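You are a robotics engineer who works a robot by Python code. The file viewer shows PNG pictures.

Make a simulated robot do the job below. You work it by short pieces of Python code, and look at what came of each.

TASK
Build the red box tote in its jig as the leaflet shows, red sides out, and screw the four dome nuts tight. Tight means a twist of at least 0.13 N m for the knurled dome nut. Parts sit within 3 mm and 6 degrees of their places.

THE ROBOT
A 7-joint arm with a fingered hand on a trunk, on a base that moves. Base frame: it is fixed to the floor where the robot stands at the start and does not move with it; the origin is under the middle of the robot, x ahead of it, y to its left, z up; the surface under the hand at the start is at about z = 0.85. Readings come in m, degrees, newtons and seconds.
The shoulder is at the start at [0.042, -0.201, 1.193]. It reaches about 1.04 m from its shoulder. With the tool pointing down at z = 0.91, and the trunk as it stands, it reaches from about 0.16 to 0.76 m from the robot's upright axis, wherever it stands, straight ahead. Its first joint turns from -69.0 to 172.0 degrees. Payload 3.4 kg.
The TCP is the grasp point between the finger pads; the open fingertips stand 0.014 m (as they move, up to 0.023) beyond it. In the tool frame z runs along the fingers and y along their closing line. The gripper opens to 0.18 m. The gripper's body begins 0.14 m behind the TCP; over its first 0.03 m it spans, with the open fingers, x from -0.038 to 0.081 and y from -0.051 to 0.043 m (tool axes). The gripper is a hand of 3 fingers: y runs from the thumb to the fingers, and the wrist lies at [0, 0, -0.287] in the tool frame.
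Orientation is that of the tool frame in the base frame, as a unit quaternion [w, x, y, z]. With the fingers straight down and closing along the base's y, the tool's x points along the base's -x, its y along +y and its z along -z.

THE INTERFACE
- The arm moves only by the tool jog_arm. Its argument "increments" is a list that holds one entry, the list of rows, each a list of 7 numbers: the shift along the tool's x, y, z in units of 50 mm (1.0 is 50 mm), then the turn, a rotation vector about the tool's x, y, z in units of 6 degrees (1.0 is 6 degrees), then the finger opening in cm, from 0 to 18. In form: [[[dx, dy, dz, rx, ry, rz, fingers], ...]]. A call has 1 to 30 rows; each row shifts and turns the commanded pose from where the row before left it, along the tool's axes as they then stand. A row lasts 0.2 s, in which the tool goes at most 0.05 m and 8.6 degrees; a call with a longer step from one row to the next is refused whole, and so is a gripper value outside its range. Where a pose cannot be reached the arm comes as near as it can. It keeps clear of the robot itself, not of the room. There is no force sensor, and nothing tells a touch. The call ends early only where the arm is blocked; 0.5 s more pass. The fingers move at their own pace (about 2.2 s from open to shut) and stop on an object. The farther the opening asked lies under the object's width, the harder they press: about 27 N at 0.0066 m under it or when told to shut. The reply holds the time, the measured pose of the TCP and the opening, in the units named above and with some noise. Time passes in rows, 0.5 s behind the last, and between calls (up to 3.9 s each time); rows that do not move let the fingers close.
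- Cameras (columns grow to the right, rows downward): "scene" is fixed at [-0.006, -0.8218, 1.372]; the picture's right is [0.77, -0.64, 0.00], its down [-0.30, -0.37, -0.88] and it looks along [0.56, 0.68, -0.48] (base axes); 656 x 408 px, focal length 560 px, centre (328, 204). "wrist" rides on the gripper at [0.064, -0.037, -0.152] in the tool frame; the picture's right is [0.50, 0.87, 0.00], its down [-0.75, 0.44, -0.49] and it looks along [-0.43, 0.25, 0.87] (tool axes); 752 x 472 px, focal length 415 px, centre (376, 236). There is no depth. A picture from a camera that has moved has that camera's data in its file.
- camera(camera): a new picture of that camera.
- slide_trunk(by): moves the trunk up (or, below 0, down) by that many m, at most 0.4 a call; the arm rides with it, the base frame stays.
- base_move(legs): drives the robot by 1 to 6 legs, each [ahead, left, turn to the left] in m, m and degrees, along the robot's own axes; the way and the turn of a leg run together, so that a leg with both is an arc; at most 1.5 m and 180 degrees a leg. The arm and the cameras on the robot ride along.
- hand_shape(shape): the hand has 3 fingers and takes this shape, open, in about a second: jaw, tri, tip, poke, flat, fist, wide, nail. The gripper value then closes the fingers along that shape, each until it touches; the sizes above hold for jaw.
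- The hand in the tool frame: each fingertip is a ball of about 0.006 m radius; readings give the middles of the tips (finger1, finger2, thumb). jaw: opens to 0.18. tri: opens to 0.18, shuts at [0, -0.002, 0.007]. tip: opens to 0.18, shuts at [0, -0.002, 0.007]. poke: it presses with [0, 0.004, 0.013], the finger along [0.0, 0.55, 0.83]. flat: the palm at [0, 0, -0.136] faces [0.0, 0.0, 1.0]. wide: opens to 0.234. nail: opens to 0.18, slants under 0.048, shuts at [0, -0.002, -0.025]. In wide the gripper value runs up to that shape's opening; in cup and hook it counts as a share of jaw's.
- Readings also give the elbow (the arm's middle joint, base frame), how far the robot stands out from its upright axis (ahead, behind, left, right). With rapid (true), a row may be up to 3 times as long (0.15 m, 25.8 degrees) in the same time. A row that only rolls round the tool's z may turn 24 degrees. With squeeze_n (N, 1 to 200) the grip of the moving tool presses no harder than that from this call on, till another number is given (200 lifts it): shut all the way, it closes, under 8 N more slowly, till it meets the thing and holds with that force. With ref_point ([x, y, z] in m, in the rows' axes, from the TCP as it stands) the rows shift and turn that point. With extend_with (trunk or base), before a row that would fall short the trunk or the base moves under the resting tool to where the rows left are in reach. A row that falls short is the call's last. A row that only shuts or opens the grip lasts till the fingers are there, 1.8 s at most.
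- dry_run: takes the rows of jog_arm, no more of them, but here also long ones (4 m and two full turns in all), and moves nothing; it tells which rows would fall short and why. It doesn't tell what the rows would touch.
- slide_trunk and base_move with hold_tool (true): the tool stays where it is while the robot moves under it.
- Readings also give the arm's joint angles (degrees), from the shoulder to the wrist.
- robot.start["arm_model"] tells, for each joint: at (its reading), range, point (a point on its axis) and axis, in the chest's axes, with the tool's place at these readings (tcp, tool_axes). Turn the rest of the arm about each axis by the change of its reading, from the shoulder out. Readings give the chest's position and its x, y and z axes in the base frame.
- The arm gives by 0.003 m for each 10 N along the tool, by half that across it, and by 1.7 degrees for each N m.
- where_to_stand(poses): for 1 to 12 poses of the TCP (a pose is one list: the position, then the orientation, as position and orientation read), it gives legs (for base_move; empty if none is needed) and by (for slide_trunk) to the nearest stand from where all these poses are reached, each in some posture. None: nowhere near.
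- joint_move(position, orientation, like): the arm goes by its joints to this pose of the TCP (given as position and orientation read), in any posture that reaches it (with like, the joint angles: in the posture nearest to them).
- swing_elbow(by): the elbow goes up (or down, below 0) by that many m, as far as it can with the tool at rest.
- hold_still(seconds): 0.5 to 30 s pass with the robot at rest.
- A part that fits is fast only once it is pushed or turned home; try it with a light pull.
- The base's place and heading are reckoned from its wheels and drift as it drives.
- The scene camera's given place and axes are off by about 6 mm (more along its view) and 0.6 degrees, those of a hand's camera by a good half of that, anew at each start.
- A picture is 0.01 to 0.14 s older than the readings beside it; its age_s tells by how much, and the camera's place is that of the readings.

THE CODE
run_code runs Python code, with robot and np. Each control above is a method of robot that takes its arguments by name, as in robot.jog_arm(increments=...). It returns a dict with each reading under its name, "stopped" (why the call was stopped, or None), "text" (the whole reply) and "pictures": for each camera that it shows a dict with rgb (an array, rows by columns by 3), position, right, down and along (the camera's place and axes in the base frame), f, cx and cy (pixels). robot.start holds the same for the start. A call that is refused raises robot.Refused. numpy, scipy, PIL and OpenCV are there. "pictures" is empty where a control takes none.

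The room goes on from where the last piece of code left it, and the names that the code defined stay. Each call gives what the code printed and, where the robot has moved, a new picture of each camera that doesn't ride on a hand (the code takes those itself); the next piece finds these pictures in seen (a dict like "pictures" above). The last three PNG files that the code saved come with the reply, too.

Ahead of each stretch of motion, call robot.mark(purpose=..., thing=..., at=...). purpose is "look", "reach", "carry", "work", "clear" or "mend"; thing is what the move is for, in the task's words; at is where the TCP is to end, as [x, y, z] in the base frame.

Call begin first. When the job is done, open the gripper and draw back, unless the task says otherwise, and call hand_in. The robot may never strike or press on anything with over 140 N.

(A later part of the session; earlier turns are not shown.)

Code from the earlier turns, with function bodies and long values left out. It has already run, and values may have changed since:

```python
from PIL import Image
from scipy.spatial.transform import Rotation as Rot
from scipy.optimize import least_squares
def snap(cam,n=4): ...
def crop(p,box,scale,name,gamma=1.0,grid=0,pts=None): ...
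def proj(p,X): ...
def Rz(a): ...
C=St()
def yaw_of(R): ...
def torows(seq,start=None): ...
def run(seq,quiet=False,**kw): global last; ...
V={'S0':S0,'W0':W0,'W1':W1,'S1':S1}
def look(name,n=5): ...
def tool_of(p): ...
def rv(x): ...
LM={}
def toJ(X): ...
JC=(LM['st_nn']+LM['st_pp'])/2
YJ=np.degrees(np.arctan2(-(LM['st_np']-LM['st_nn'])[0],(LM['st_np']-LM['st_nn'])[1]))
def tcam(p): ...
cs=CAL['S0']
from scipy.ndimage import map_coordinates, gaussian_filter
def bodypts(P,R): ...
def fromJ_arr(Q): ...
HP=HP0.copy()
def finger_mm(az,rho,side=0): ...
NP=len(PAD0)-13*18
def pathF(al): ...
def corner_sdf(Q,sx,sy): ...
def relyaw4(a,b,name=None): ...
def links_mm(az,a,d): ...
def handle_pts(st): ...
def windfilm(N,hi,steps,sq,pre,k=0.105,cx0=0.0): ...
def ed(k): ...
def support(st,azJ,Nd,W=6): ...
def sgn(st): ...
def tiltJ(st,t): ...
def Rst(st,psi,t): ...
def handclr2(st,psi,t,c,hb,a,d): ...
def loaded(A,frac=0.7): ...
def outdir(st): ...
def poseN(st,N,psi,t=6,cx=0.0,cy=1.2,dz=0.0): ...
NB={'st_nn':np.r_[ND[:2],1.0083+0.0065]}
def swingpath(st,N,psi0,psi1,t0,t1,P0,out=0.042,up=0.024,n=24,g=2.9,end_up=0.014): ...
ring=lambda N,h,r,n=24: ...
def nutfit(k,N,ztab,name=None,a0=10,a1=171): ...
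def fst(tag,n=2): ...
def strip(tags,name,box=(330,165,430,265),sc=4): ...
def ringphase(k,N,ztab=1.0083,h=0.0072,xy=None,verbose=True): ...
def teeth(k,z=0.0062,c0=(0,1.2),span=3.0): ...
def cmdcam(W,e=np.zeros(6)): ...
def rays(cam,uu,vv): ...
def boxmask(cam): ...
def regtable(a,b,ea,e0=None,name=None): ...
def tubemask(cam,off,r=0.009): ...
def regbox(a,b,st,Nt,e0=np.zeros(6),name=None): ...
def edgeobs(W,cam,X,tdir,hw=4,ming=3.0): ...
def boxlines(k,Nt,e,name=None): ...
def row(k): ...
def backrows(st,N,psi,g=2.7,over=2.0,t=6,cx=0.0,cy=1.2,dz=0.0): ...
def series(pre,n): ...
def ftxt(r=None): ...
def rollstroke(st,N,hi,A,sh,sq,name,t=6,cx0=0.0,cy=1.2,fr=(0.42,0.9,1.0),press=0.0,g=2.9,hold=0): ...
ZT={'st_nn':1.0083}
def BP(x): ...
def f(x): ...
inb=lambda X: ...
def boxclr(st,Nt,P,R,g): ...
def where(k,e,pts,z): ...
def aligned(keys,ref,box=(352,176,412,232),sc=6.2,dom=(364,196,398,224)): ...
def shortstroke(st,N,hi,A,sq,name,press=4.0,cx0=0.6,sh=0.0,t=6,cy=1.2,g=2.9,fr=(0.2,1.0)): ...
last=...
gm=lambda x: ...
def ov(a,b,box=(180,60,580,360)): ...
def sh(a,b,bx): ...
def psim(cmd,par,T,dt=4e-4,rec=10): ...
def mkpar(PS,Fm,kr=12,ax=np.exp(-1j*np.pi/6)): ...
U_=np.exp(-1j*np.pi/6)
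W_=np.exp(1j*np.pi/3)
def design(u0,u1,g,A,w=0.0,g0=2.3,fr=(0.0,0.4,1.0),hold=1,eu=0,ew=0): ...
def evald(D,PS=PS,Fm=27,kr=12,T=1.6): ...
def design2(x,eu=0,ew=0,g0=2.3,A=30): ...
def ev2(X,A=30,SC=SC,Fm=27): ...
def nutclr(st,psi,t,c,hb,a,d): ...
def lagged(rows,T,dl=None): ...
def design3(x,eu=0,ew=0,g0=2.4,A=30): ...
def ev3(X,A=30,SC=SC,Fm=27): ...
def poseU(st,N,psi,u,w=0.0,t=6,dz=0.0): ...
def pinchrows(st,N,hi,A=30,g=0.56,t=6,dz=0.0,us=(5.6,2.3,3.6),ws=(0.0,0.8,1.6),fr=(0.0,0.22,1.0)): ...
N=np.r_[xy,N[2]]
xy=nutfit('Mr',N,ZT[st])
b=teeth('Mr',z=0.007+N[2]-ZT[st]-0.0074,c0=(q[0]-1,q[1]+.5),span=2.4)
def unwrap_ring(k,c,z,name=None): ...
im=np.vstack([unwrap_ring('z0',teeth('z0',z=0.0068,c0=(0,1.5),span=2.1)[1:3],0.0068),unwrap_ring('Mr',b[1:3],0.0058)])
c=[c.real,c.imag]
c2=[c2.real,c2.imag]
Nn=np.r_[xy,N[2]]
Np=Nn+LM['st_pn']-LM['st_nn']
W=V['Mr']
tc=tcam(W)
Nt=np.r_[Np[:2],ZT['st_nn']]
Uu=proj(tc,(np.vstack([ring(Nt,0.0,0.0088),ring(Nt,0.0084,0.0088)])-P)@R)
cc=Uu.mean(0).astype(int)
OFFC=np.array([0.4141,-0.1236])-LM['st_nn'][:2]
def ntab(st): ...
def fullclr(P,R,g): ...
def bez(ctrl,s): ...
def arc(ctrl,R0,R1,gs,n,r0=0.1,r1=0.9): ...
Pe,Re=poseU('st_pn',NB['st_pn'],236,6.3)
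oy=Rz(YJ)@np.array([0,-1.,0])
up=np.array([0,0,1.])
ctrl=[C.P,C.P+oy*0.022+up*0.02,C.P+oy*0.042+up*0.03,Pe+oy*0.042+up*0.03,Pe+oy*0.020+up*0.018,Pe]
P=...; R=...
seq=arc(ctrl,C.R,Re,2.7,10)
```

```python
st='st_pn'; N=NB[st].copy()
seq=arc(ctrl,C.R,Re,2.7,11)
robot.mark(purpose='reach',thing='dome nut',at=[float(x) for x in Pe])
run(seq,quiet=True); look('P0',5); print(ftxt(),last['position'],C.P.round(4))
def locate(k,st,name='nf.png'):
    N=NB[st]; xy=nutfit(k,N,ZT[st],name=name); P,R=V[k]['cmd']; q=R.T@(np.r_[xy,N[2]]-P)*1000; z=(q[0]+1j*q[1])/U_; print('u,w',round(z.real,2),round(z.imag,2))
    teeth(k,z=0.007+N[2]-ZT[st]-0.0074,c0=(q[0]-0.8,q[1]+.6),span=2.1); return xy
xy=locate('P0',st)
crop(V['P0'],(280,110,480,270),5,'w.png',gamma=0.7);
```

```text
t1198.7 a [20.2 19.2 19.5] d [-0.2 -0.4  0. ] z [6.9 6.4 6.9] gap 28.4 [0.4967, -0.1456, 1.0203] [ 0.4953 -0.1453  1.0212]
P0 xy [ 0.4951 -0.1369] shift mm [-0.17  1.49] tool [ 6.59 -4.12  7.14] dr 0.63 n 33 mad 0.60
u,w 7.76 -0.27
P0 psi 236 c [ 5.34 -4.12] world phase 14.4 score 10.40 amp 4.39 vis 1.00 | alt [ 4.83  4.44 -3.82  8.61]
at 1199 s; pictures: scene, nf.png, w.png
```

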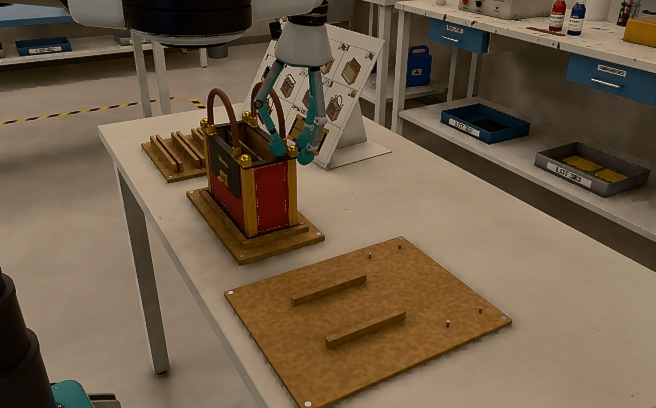

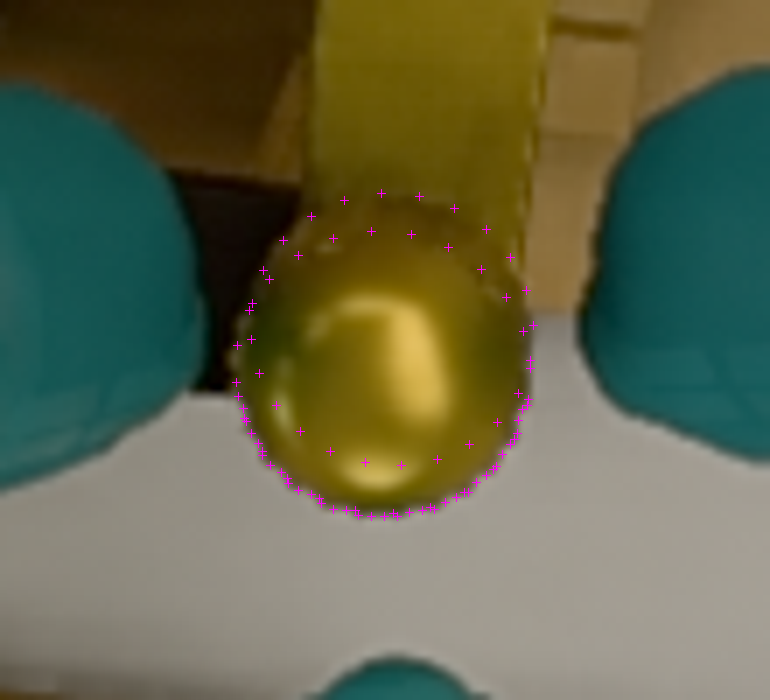

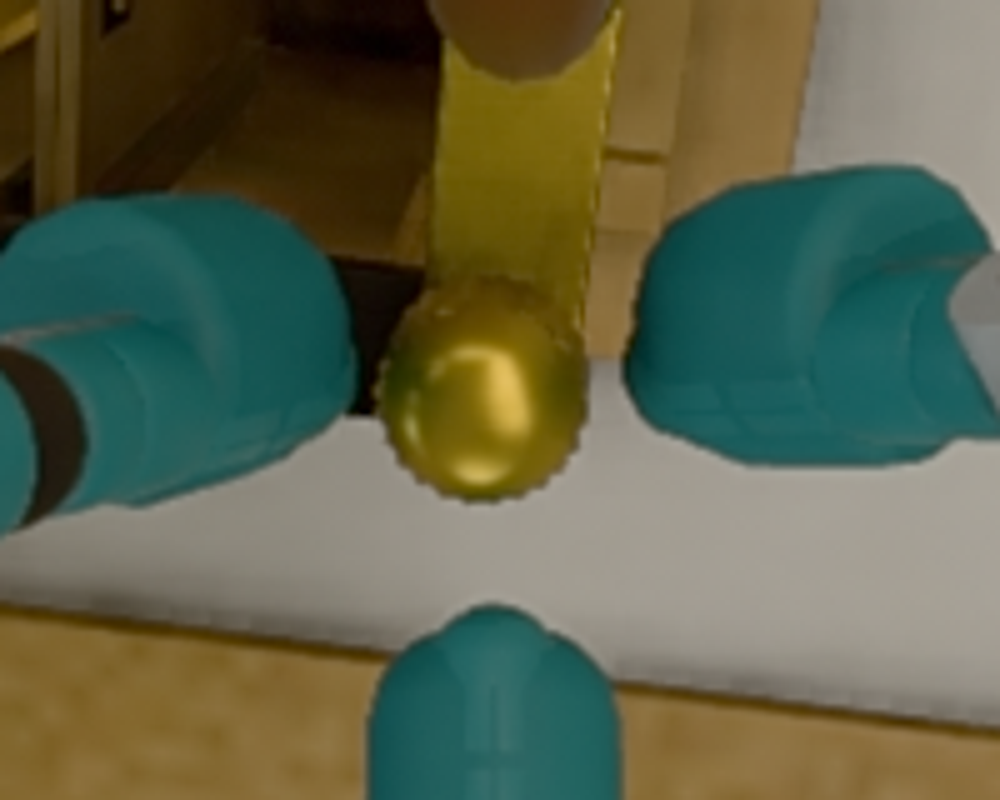

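```python
for k in ('z0','M0','Mr','P0'):
    print(k,((tool_of(V[k])[0]-V[k]['cmd'][0])*1000).round(2),np.degrees(Rot.from_matrix(V[k]['cmd'][1].T@tool_of(V[k])[1]).as_rotvec()).round(2),((np.array(V[k]['read']['position'])-V[k]['cmd'][0])*1000).round(1),V[k]['read']['joint angles'],V[k]['read']['chest position'])
look('P0b',20); print(((tool_of(V['P0b'])[0]-C.P)*1000).round(2)); xyb=locate('P0b',st)
```

```text
z0 [ 1.76  0.55 -3.89] [ 0.14  0.29 -0.09] [ 1.1  0.2 -2.3] [89.6, 79.1, -90.0, 121.0, -91.6, 83.2, -93.3] [0.0237, 0.1702, 1.3155]
M0 [ 0.49  1.08 -3.85] [ 0.05  0.04 -0.28] [ 0.8  0.4 -1.4] [90.8, 79.3, -91.6, 120.2, -91.5, 83.0, -124.5] [0.0243, 0.1703, 1.3174]
Mr [ 0.77  0.58 -4.03] [-0.26  0.09 -0.13] [ 2.1  1.  -0.9] [89.4, 79.4, -90.0, 121.1, -92.1, 83.2, -93.5] [0.0243, 0.1702, 1.3174]
P0 [ 1.29  0.76 -1.34] [-0.01  0.08 -0.32] [ 1.4 -0.3 -0.9] [91.5, 67.3, -93.3, 97.1, -84.4, 88.1, -116.8] [0.025, 0.1682, 1.3167]
[ 1.29  0.76 -1.34]
P0b xy [ 0.4951 -0.1369] shift mm [-0.17  1.48] tool [ 6.59 -4.12  7.14] dr 0.63 n 33 mad 0.61
u,w 7.76 -0.27
P0b psi 236 c [ 5.34 -4.12] world phase 14.4 score 10.41 amp 4.41 vis 1.00 | alt [ 4.77  4.44 -3.82  8.64]
at 1199 s; pictures: nf.png
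```

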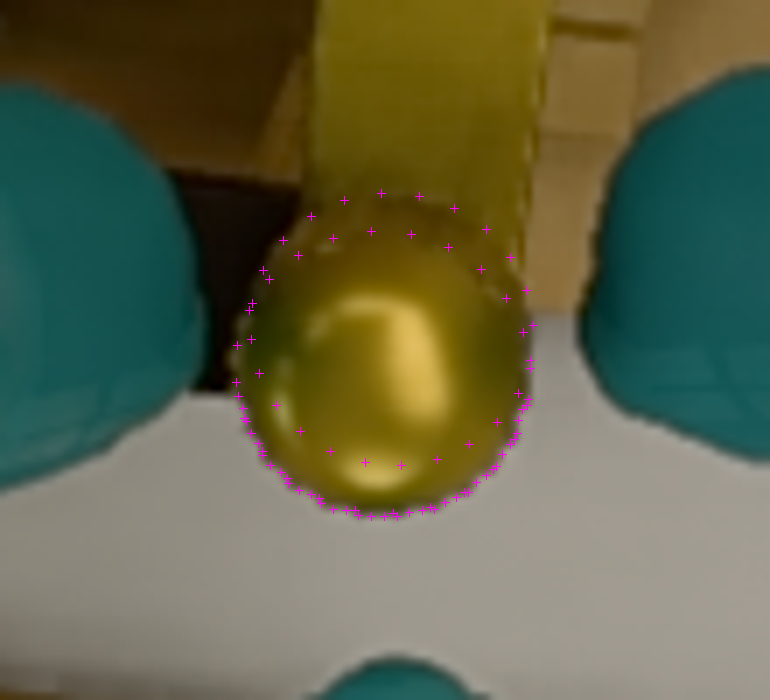

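```python
ZTRUE=1.0083-0.00392
def settle(k,st,hb=6.3):
    ez=(tool_of(V[k])[0]-V[k]['cmd'][0])[2]; ZT[st]=ZTRUE-ez; NB[st]=np.r_[NB[st][:2],ZT[st]+hb/1000]; xy=locate(k,st); NB[st][:2]=xy; print('ZT',round(ZT[st],4),'N',NB[st].round(4)); return NB[st].copy()
def tighten(st,N,hi,name,pre=True):
    s2=([poseU(st,N,hi,6.1)+(C.g,)] if pre else [])+pinchrows(st,N,hi,A=30,us=(6.0,2.5,3.6,3.7),ws=(0,0.8,1.5,1.6),fr=(0.03,0.24,0.87,1.0))
    robot.mark(purpose='work',thing='dome nut',at=[float(x) for x in s2[-1][0]])
    run(s2,quiet=True,rapid=True,squeeze_n=200); txt=ftxt()
    for j in range(3): look(name+'g%d'%j,1)
    print(txt); ft=np.array(last['fingertips'])*1000
    run([(C.P,C.R,2.7)],quiet=True); look(name+'r',5); print(ftxt())
    for j in range(3): relyaw4(name+'g%d'%j,name+'r')
    xy=locate(name+'r',st,name=None)
    Image.fromarray(np.hstack([crop(V[k],(300,130,460,270),4,'w.png',gamma=0.7) for k in(name+'g0',name+'g2',name+'r')])).save('w.png')
N=settle('P0b',st)
P1,R1=poseU(st,N,236,6.1); print('first step',((P1-C.P)*1000).round(1))
assert np.linalg.norm(P1-C.P)<0.004
tighten(st,N,236,'P')
```

```text
P0b xy [ 0.4949 -0.1378] shift mm [-0.41  0.62] tool [ 5.64 -3.58  9.64] dr 0.83 n 33 mad 0.43
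u,w 6.66 -0.26
P0b psi 236 c [ 5.43 -4.16] world phase 14.4 score 10.49 amp 4.44 vis 1.00 | alt [ 4.75  4.53 -3.86  8.7 ]
ZT 1.0057 N [ 0.4949 -0.1378  1.012 ]
first step [-0.4  0.8 -2.8]
t1200.3 a [ 3.7 -6.3  9.8] d [ 8.2 -0.7 -0.1] z [5.6 1.1 7.8] gap 2.8
t1202.0 a [18.3 19.8 20. ] d [-0.5 -0.3 -0.9] z [7.1 6.9 7.7] gap 27.0
Pg0 Pr 7000 65 dP [ 0.1  -0.92 -1.1 ] drot [ 0.223  0.31  -0.072] mad 0.46 -> raw 0.04, corrected 0.01 Nm
Pg1 Pr 7000 68 dP [-0.01 -0.79 -1.32] drot [0.244 0.305 0.015] mad 0.54 -> raw -0.01, corrected -0.04 Nm
Pg2 Pr 7000 28 dP [-0.64 -0.73 -0.97] drot [0.212 0.231 0.081] mad 0.54 -> raw -0.05, corrected -0.08 Nm
Traceback (most recent call last):
  File "code478", line 12, in tighten
    xy=locate(name+'r',st,name=None)
  File "code476", line 6, in locate
    N=NB[st]; xy=nutfit(k,N,ZT[st],name=name); P,R=V[k]['cmd']; q=R.T@(np.r_[xy,N[2]]-P)*1000; z=(q[0]+1j*q[1])/U_; print('u,w',round(z.real,2),round(z.imag,2))
                 ~~~~~~^^^^^^^^^^^^^^^^^^^^^^
  File "code416", line 17, in nutfit
    s=least_squares(f,np.r_[xy,0],x_scale=0.001,loss='soft_l1',max_nfev=10); xy=s.x[:2]
  File "code416", line 16, in <lambda>
    f=lambda y: np.r_[((pr(y[:2])@ns.T).max(0)+y[2]*1000-(pts*ns).sum(1))/0.3,y[2]/0.0003]
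                        ~~~~~~~~~^~~~~
ValueError: matmul: Input operand 1 has a mismatch in its core dimension 0, with gufunc signature (n?,k),(k,m?)->(n?,m?) (size 0 is different from 2)
at 1202 s; pictures: scene, nf.png
```

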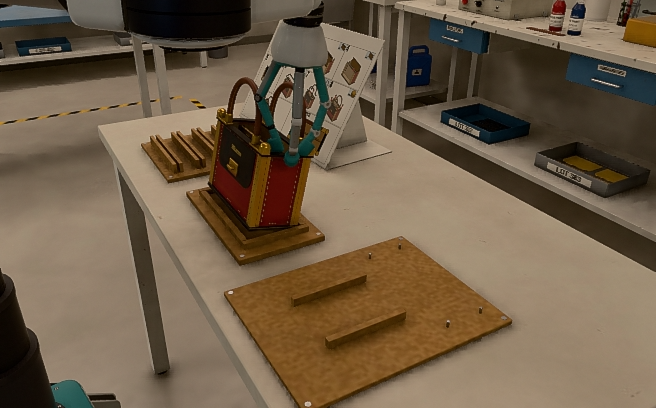

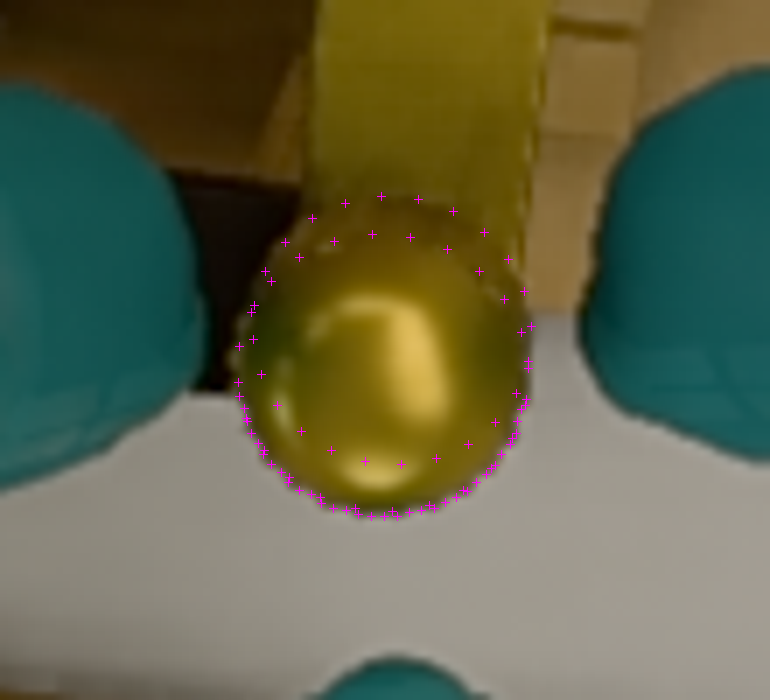

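```python
look('Q0',5); V['S_Q0']=snap('scene',6)
Image.fromarray((255*np.clip(V['Q0']['rgb']/230,0,1)**0.7).astype(np.uint8)).resize((1504,944),Image.LANCZOS).save('w.png')
crop(V['S_Q0'],(170,50,370,270),5,'s.png',gamma=0.7)
Image.fromarray(np.vstack([np.hstack([crop(V[k],(230,60,530,300),3,'tmp.png',gamma=0.7) for k in ks]) for ks in (('P0','Pg0'),('Pg1','Pg2'))])).save('tmp.png')
print(last['text'])
```

```text
clock: 1202.0
position: [0.4932, -0.1397, 1.0183]
orientation: [-0.051, 0.973, 0.225, -0.019]
finger_gap: 0.027
shape: jaw
fingertips: [[0.0161, 0.0087, 0.0071], [-0.017, 0.0102, 0.0069], [-0.0009, -0.02, 0.0077]]
joint angles: [90.6, 67.4, -92.5, 98.0, -84.5, 88.0, -85.9]
elbow: [0.2149, -0.3699, 1.3181]
joints allow a turn about the tool's z of: [260.0, -80.0]
trunk travel left (down, up): [-0.423, 0.12]
robot x, y, heading: [0.0182, 0.1757, -0.1]
stands out: [0.572, 0.271, 0.264, 0.622]
chest position: [0.0244, 0.1703, 1.3161]
chest axes: [[0.9999, -0.0028, -0.0111], [0.0029, 1.0, 0.0056], [0.0111, -0.0057, 0.9999]]
at 1202 s; pictures: w.png, s.png, tmp.png
```

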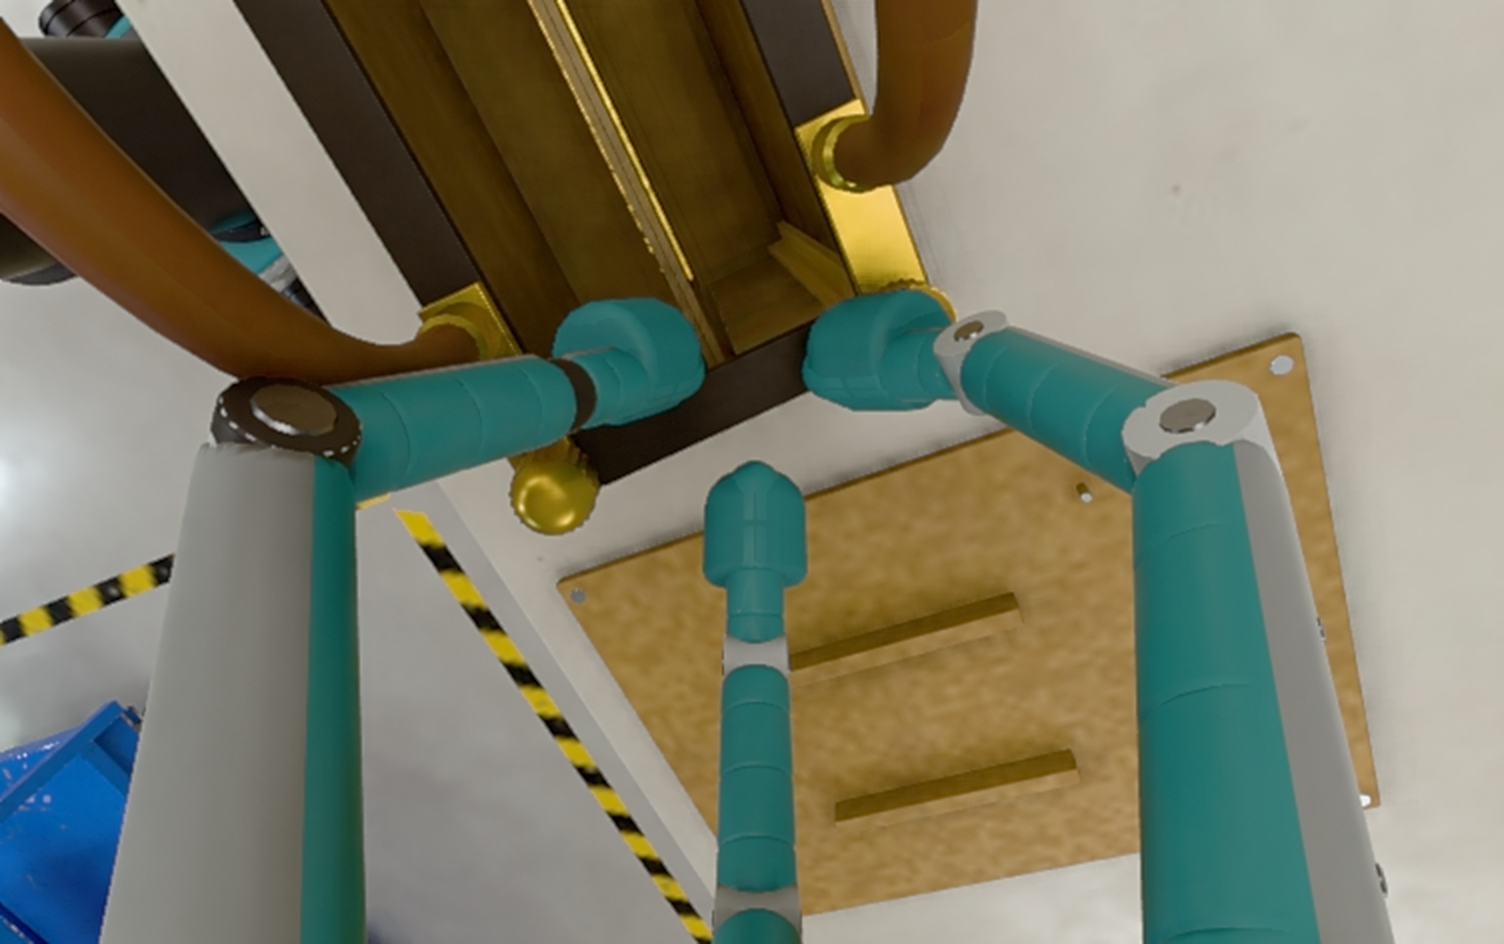

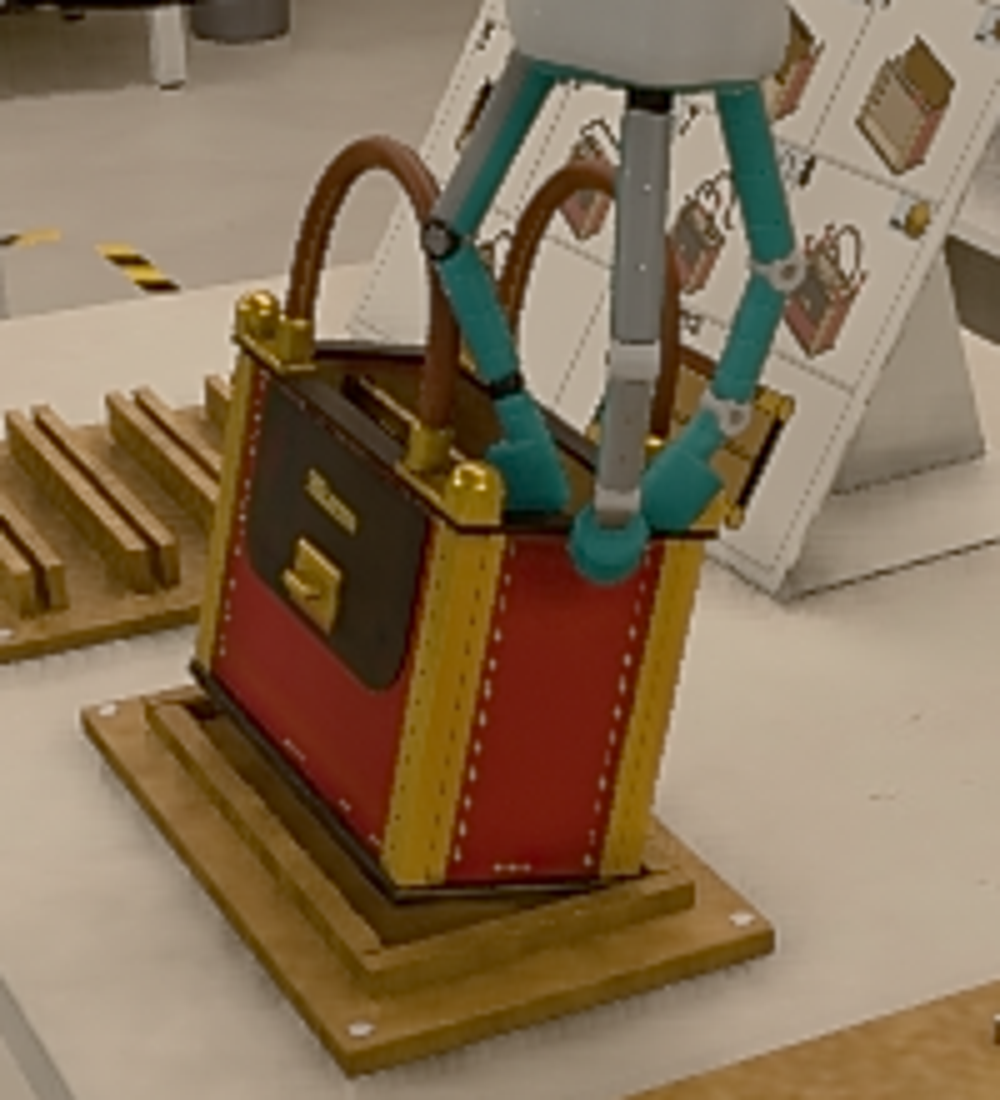

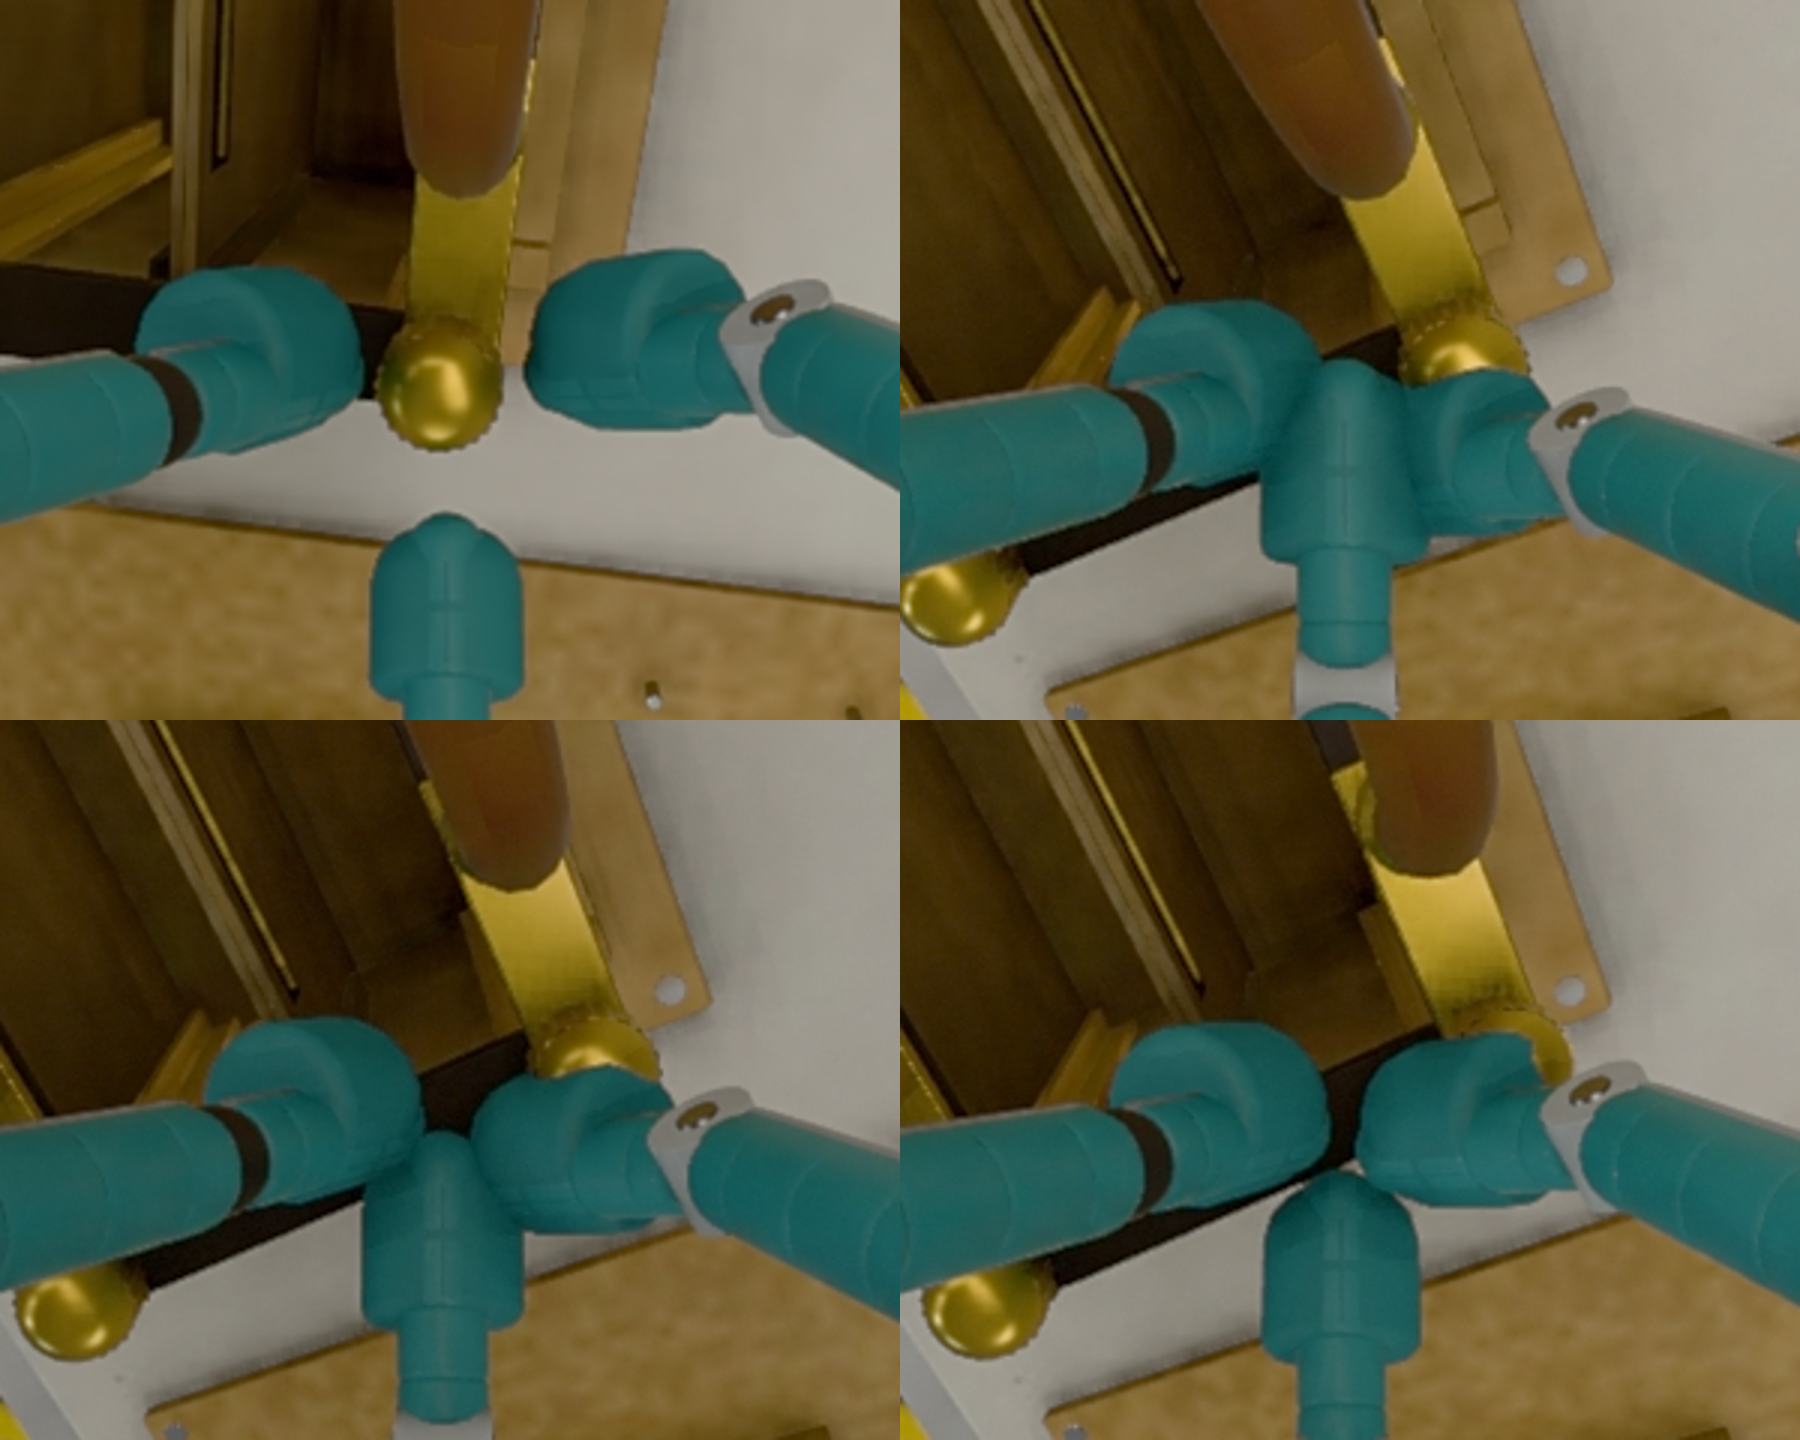

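```python
S_=V['S_Q0']
crop(S_,(195,170,325,275),9,'a.png',gamma=0.6,grid=10)
crop(S_,(205,95,335,175),9,'b.png',gamma=0.7,grid=10)
crop(V['Q0'],(190,20,500,290),4.5,'c.png',gamma=0.6,grid=20)
```

```text
at 1202 s; pictures: a.png, b.png, c.png
```

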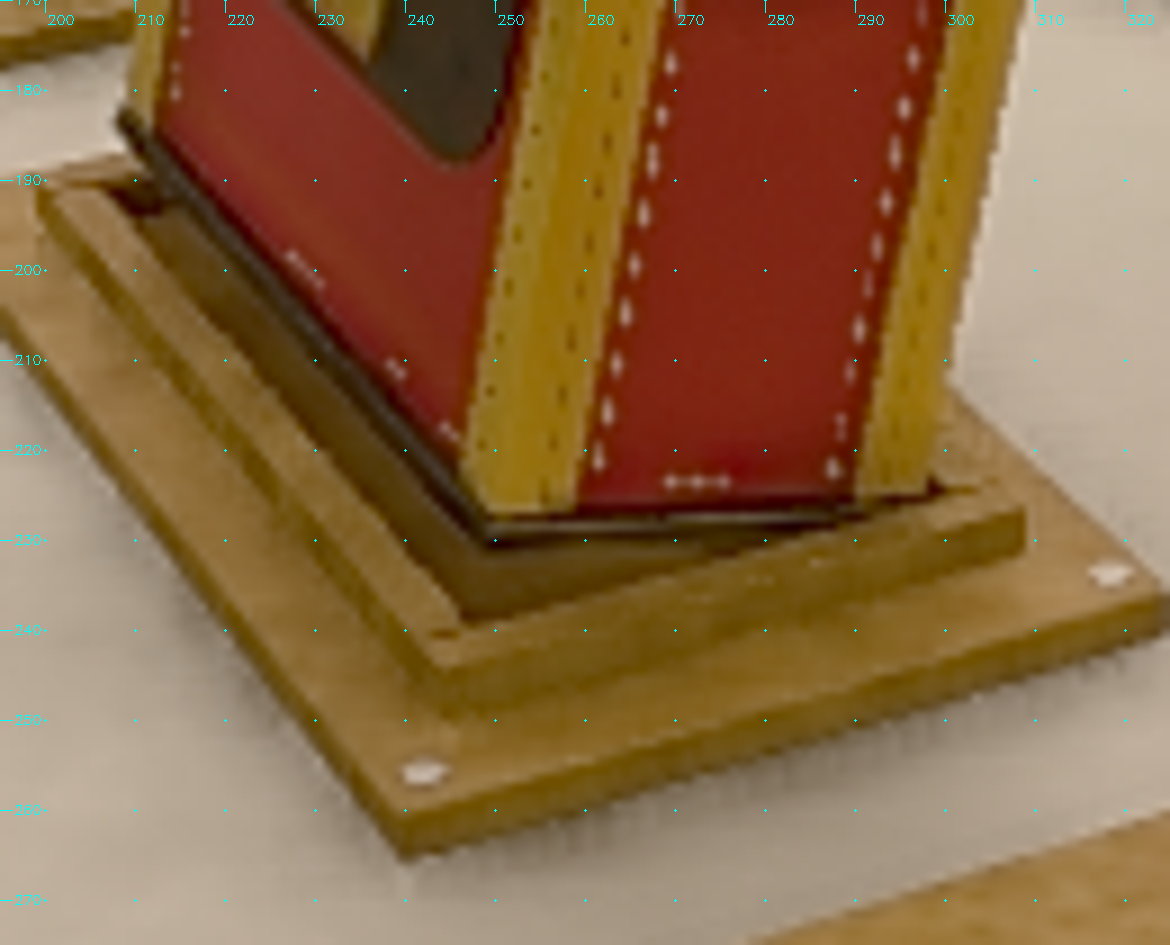

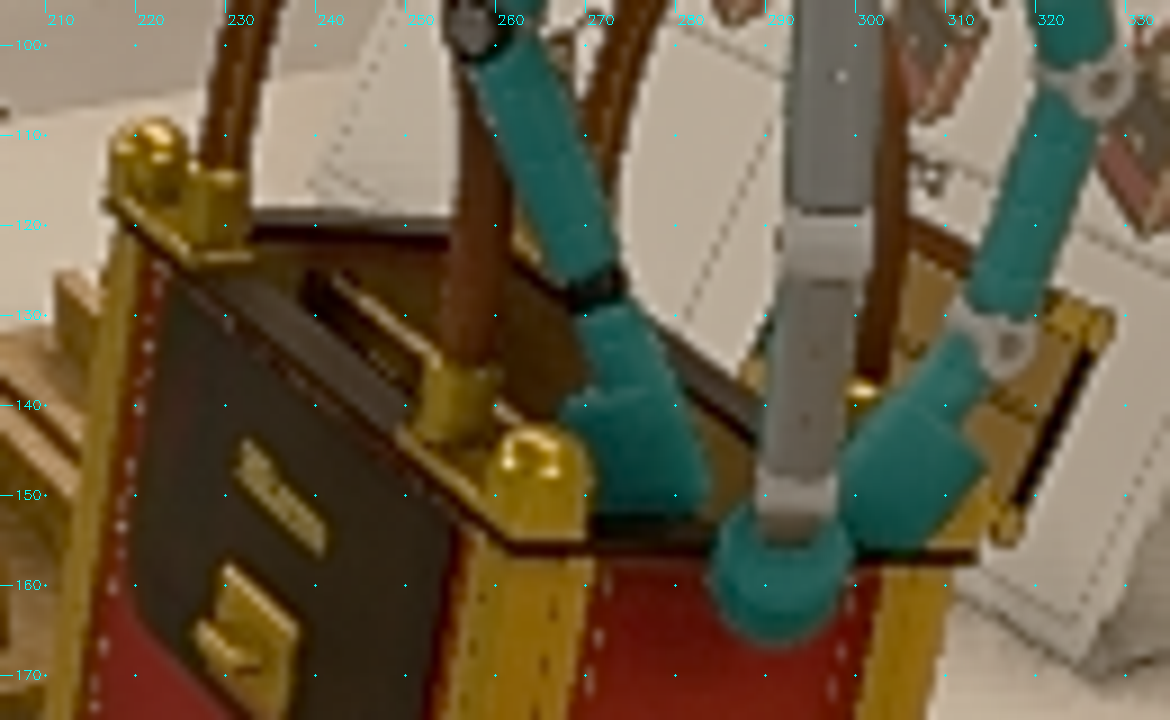

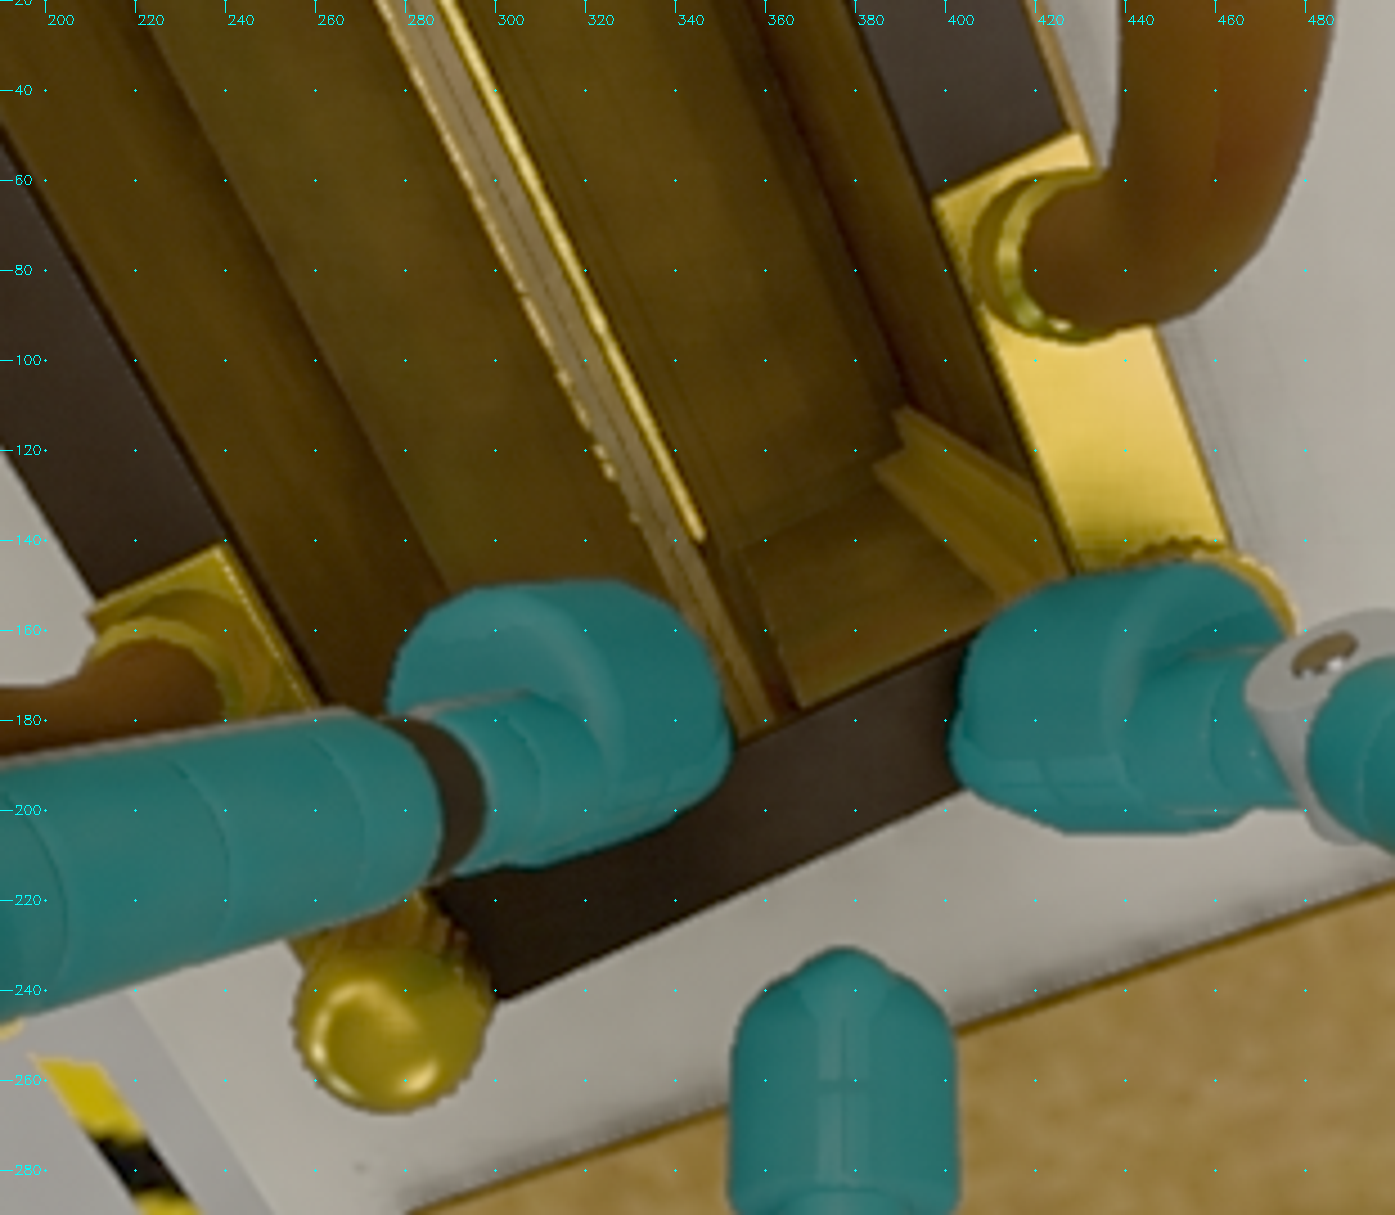

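```python
eQ=np.r_[tool_of(V['Q0'])[0]-C.P,Rot.from_matrix(tool_of(V['Q0'])[1]@C.R.T).as_rotvec()]; print((eQ[:3]*1000).round(1),np.degrees(eQ[3:]).round(2))
e0=np.r_[tool_of(V['P0'])[0]-V['P0']['cmd'][0],Rot.from_matrix(tool_of(V['P0'])[1]@V['P0']['cmd'][1].T).as_rotvec()]
camQ=cmdcam(V['Q0'],eQ); Pa=C.P+eQ[:3]; Ra=rv(eQ[3:])@C.R
SJ={k:toJ(LM[k]) for k in ('st_nn','st_np','st_pn','st_pp')}; sx=abs(SJ['st_pn'][0]); sy=abs(SJ['st_pn'][1]); ye=-sy+0.0432
print('upright pn nut, true',(toJ(np.r_[NB['st_pn'][:2],1.004]+np.r_[e0[:2],0])*1000).round(1),(SJ['st_pn']*1000).round(1))
PIV=np.array([0.0485,-0.1035,0.861])
def BP(x):
    R=rv(np.array(x[3:6])); return lambda q: fromJ_arr((np.atleast_2d(q)-PIV)@R.T+PIV+x[:3])
sob=[(np.r_[SJ['st_np'][:2],1.0184],(221.9,108.2),0.4),(np.r_[SJ['st_nn'][:2],1.0184],(265.4,142.2),0.4),((-0.0485,-0.1035,0.861),(249,231),0.8),((-0.0485,0.1035,0.861),(208.3,185),0.8)]
wob=[((sx+0.0067,ye,1.004),(429.5,49)),((sx-0.0067,ye,1.004),(397,64.3)),((-sx+0.0067,ye,1.004),(239.3,140.5)),((-sx-0.0067,ye,1.004),(209.3,156)),((-sx,-sy,1.0124),(277.5,244))]
def f(x):
    B=BP(x); o=[(proj(cs,B(np.array(q))[0])+x[6:8]-np.array(uv))/s_ for q,uv,s_ in sob]
    o+=[(proj(camQ,B(np.array(q))[0])-np.array(uv))/1.5 for q,uv in wob]; o+=[(x[6:8]-[-0.5,-1.8])/0.7,[x[2]/0.0015],x[:2]/0.004]
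    return np.concatenate(o)
s=least_squares(f,np.r_[0,0,0,0,0.2,0,-0.5,-1.8],x_scale=[0.001]*3+[0.01]*3+[1,1],max_nfev=30); xb=s.x; B=BP(xb); Rb=rv(xb[3:6])
print('pivot shift',(xb[:3]*1000).round(1),'rot',np.degrees(xb[3:6]).round(2),'off',xb[6:].round(1),'res',s.fun.round(1))
for nm,q in(('nn',(-0.0485,-0.1035,0.861)),('np',(-0.0485,0.1035,0.861)),('pp',(0.0485,0.1035,0.861)),('pn',PIV)): print(nm,(toJ(B(np.array(q))[0])*1000).round(1))
def inbox(X,x): return (((np.atleast_2d(X)-[JC[0],JC[1],0])@Rz(YJ)-PIV-x[:3])@rv(x[3:6])+PIV-np.r_[SJ['st_pn'][:2],1.004])*1000
def fingers_vs_box(Pa,Ra,x,a=(18.3,19.8,20),pr=True):
    out=[]; H=np.vstack([handle_pts('st_pn'),handle_pts('st_nn')-[82.2,0,0]])
    for nm,az,ai in zip(('f1','f2','th'),(30,150,-90),a):
        F_=inbox(Pa+finger_mm(az,ai,0)@Ra.T/1000,x); L=inbox(Pa+links_mm(az,ai,0)@Ra.T/1000,x); r=np.hypot(F_[:,0],F_[:,1]); sn=np.where(F_[:,2]<8,r-8.8,np.hypot(r,F_[:,2]-6)-8.8); i=sn.argmin()
        G=F_+[82.2,0,0]; r=np.hypot(G[:,0],G[:,1]); s2=np.where(G[:,2]<8,r-8.8,np.hypot(r,G[:,2]-6)-8.8).min()
        hd=min(np.sqrt(((F_[:,None]-H[None])**2).sum(2).min())-5.3,np.sqrt(((L[:,None]-H[None])**2).sum(2).min())-12.8)
        out.append('%s ball %s bars %s pn %.1f at %s nn %.0f hd %.0f'%(nm,F_[NP:].mean(0).round(0),np.round(corner_sdf(F_,-1,1),1),sn[i],F_[i].round(0),s2,hd))
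    if pr: print('\n'.join(out))
fingers_vs_box(Pa,Ra,xb)
```

```text
[-0.1  0.6 -2. ] [ 0.32 -0.05  0.09]
upright pn nut, true [  41.   -96.1 1004. ] [  41.2  -97.5 1010.8]
pivot shift [ 1.3  2.2 -2. ] rot [-0.4  12.06  0.23] off [ 0.2 -1.6] res [-0.  -0.2 -0.5 -0.6  0.6  1.4 -0.7 -0.2  0.2 -0.2  0.5 -0.1  0.2  0.2  0.5 -0.6 -1.1  1.   1.   0.3 -1.3  0.3  0.6]
nn [ -45.1 -101.6  879.3]
np [-46.  105.4 878. ]
pp [ 48.8 105.7 857.7]
pn [  49.8 -101.3  859. ]
f1 ball [-19.  -3.   5.] bars [-0.8 -1.6] pn -8.1 at [ 0. -1.  4.] nn 49 hd 23
f2 ball [-45. -23.  -1.] bars [35.6 10.1] pn 35.5 at [-39. -20.  -1.] nn 25 hd 58
th ball [-49.  11.   2.] bars [35.2  0.5] pn 35.3 at [-43.  10.   2.] nn 13 hd -4
at 1202 s; pictures: none, as the robot has not moved
```

```python
ex=Rz(YJ)[:,0]; ey=Rz(YJ)[:,1]
q=np.r_[SJ['st_pn'][:2],1.013]; c1=B(q)[0]
for fr in (0.33,0.66,1.0):
    x=xb.copy(); x[3:6]*=(1-fr); x[2]*=(1-fr); dlt=BP(x)(q)[0]-c1; print(fr,((dlt@Rz(YJ))*1000).round(1)); fingers_vs_box(Pa+ex*(dlt@ex)+[0,0,0.001*fr],Ra,x)
P0_=C.P.copy(); Pend=P0_-ex*0.0345+np.array([0,0,0.001]); n=10
seq=[(P0_+(Pend-P0_)*(0.4*k/n+0.6*(0.5-0.5*np.cos(np.pi*k/n))),C.R,C.g) for k in range(1,n+1)]
robot.mark(purpose='mend',thing='box tote',at=[float(x) for x in Pend])
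run(seq,quiet=True); print(ftxt()); look('Q1',5); V['S_Q1']=snap('scene',6)
Image.fromarray((255*np.clip(V['Q1']['rgb']/230,0,1)**0.7).astype(np.uint8)).resize((1504,944),Image.LANCZOS).save('w.png')
crop(V['S_Q1'],(170,50,370,270),5,'s.png',gamma=0.7);
```

```text
0.33 [-10.5  -0.4   2. ]
f1 ball [-19.  -3.   4.] bars [-1.  -1.7] pn -8.5 at [ 0. -0.  2.] nn 49 hd 22
f2 ball [-45. -23.   1.] bars [35.8 10. ] pn 35.6 at [-40. -20.   1.] nn 25 hd 57
th ball [-49.  11.   3.] bars [35.4  1.6] pn 35.5 at [-43.  10.   4.] nn 13 hd -1
0.66 [-21.   -0.7   3.3]
f1 ball [-19.  -2.   5.] bars [-1.2 -1.6] pn -8.5 at [-0.  0.  1.] nn 48 hd 22
f2 ball [-45. -22.   3.] bars [36.1 10.4] pn 35.8 at [-40. -20.   3.] nn 24 hd 57
th ball [-49.  12.   6.] bars [35.9  3.9] pn 35.8 at [-43.  10.   6.] nn 14 hd 3
1.0 [-31.9  -1.1   3.8]
f1 ball [-19.  -2.   6.] bars [-1.2 -1.7] pn -7.8 at [-1.  0.  1.] nn 48 hd 21
f2 ball [-46. -22.   6.] bars [36.6 11.5] pn 35.9 at [-40. -19.   6.] nn 24 hd 57
th ball [-49.  12.   9.] bars [36.6  6.9] pn 36.1 at [-44.  11.   9.] nn 14 hd 7
t1204.4 a [16.8 19.8 20. ] d [-1.6 -0.3 -0.9] z [6.8 6.9 7.7] gap 27.1
at 1204 s; pictures: scene, w.png, s.png
```

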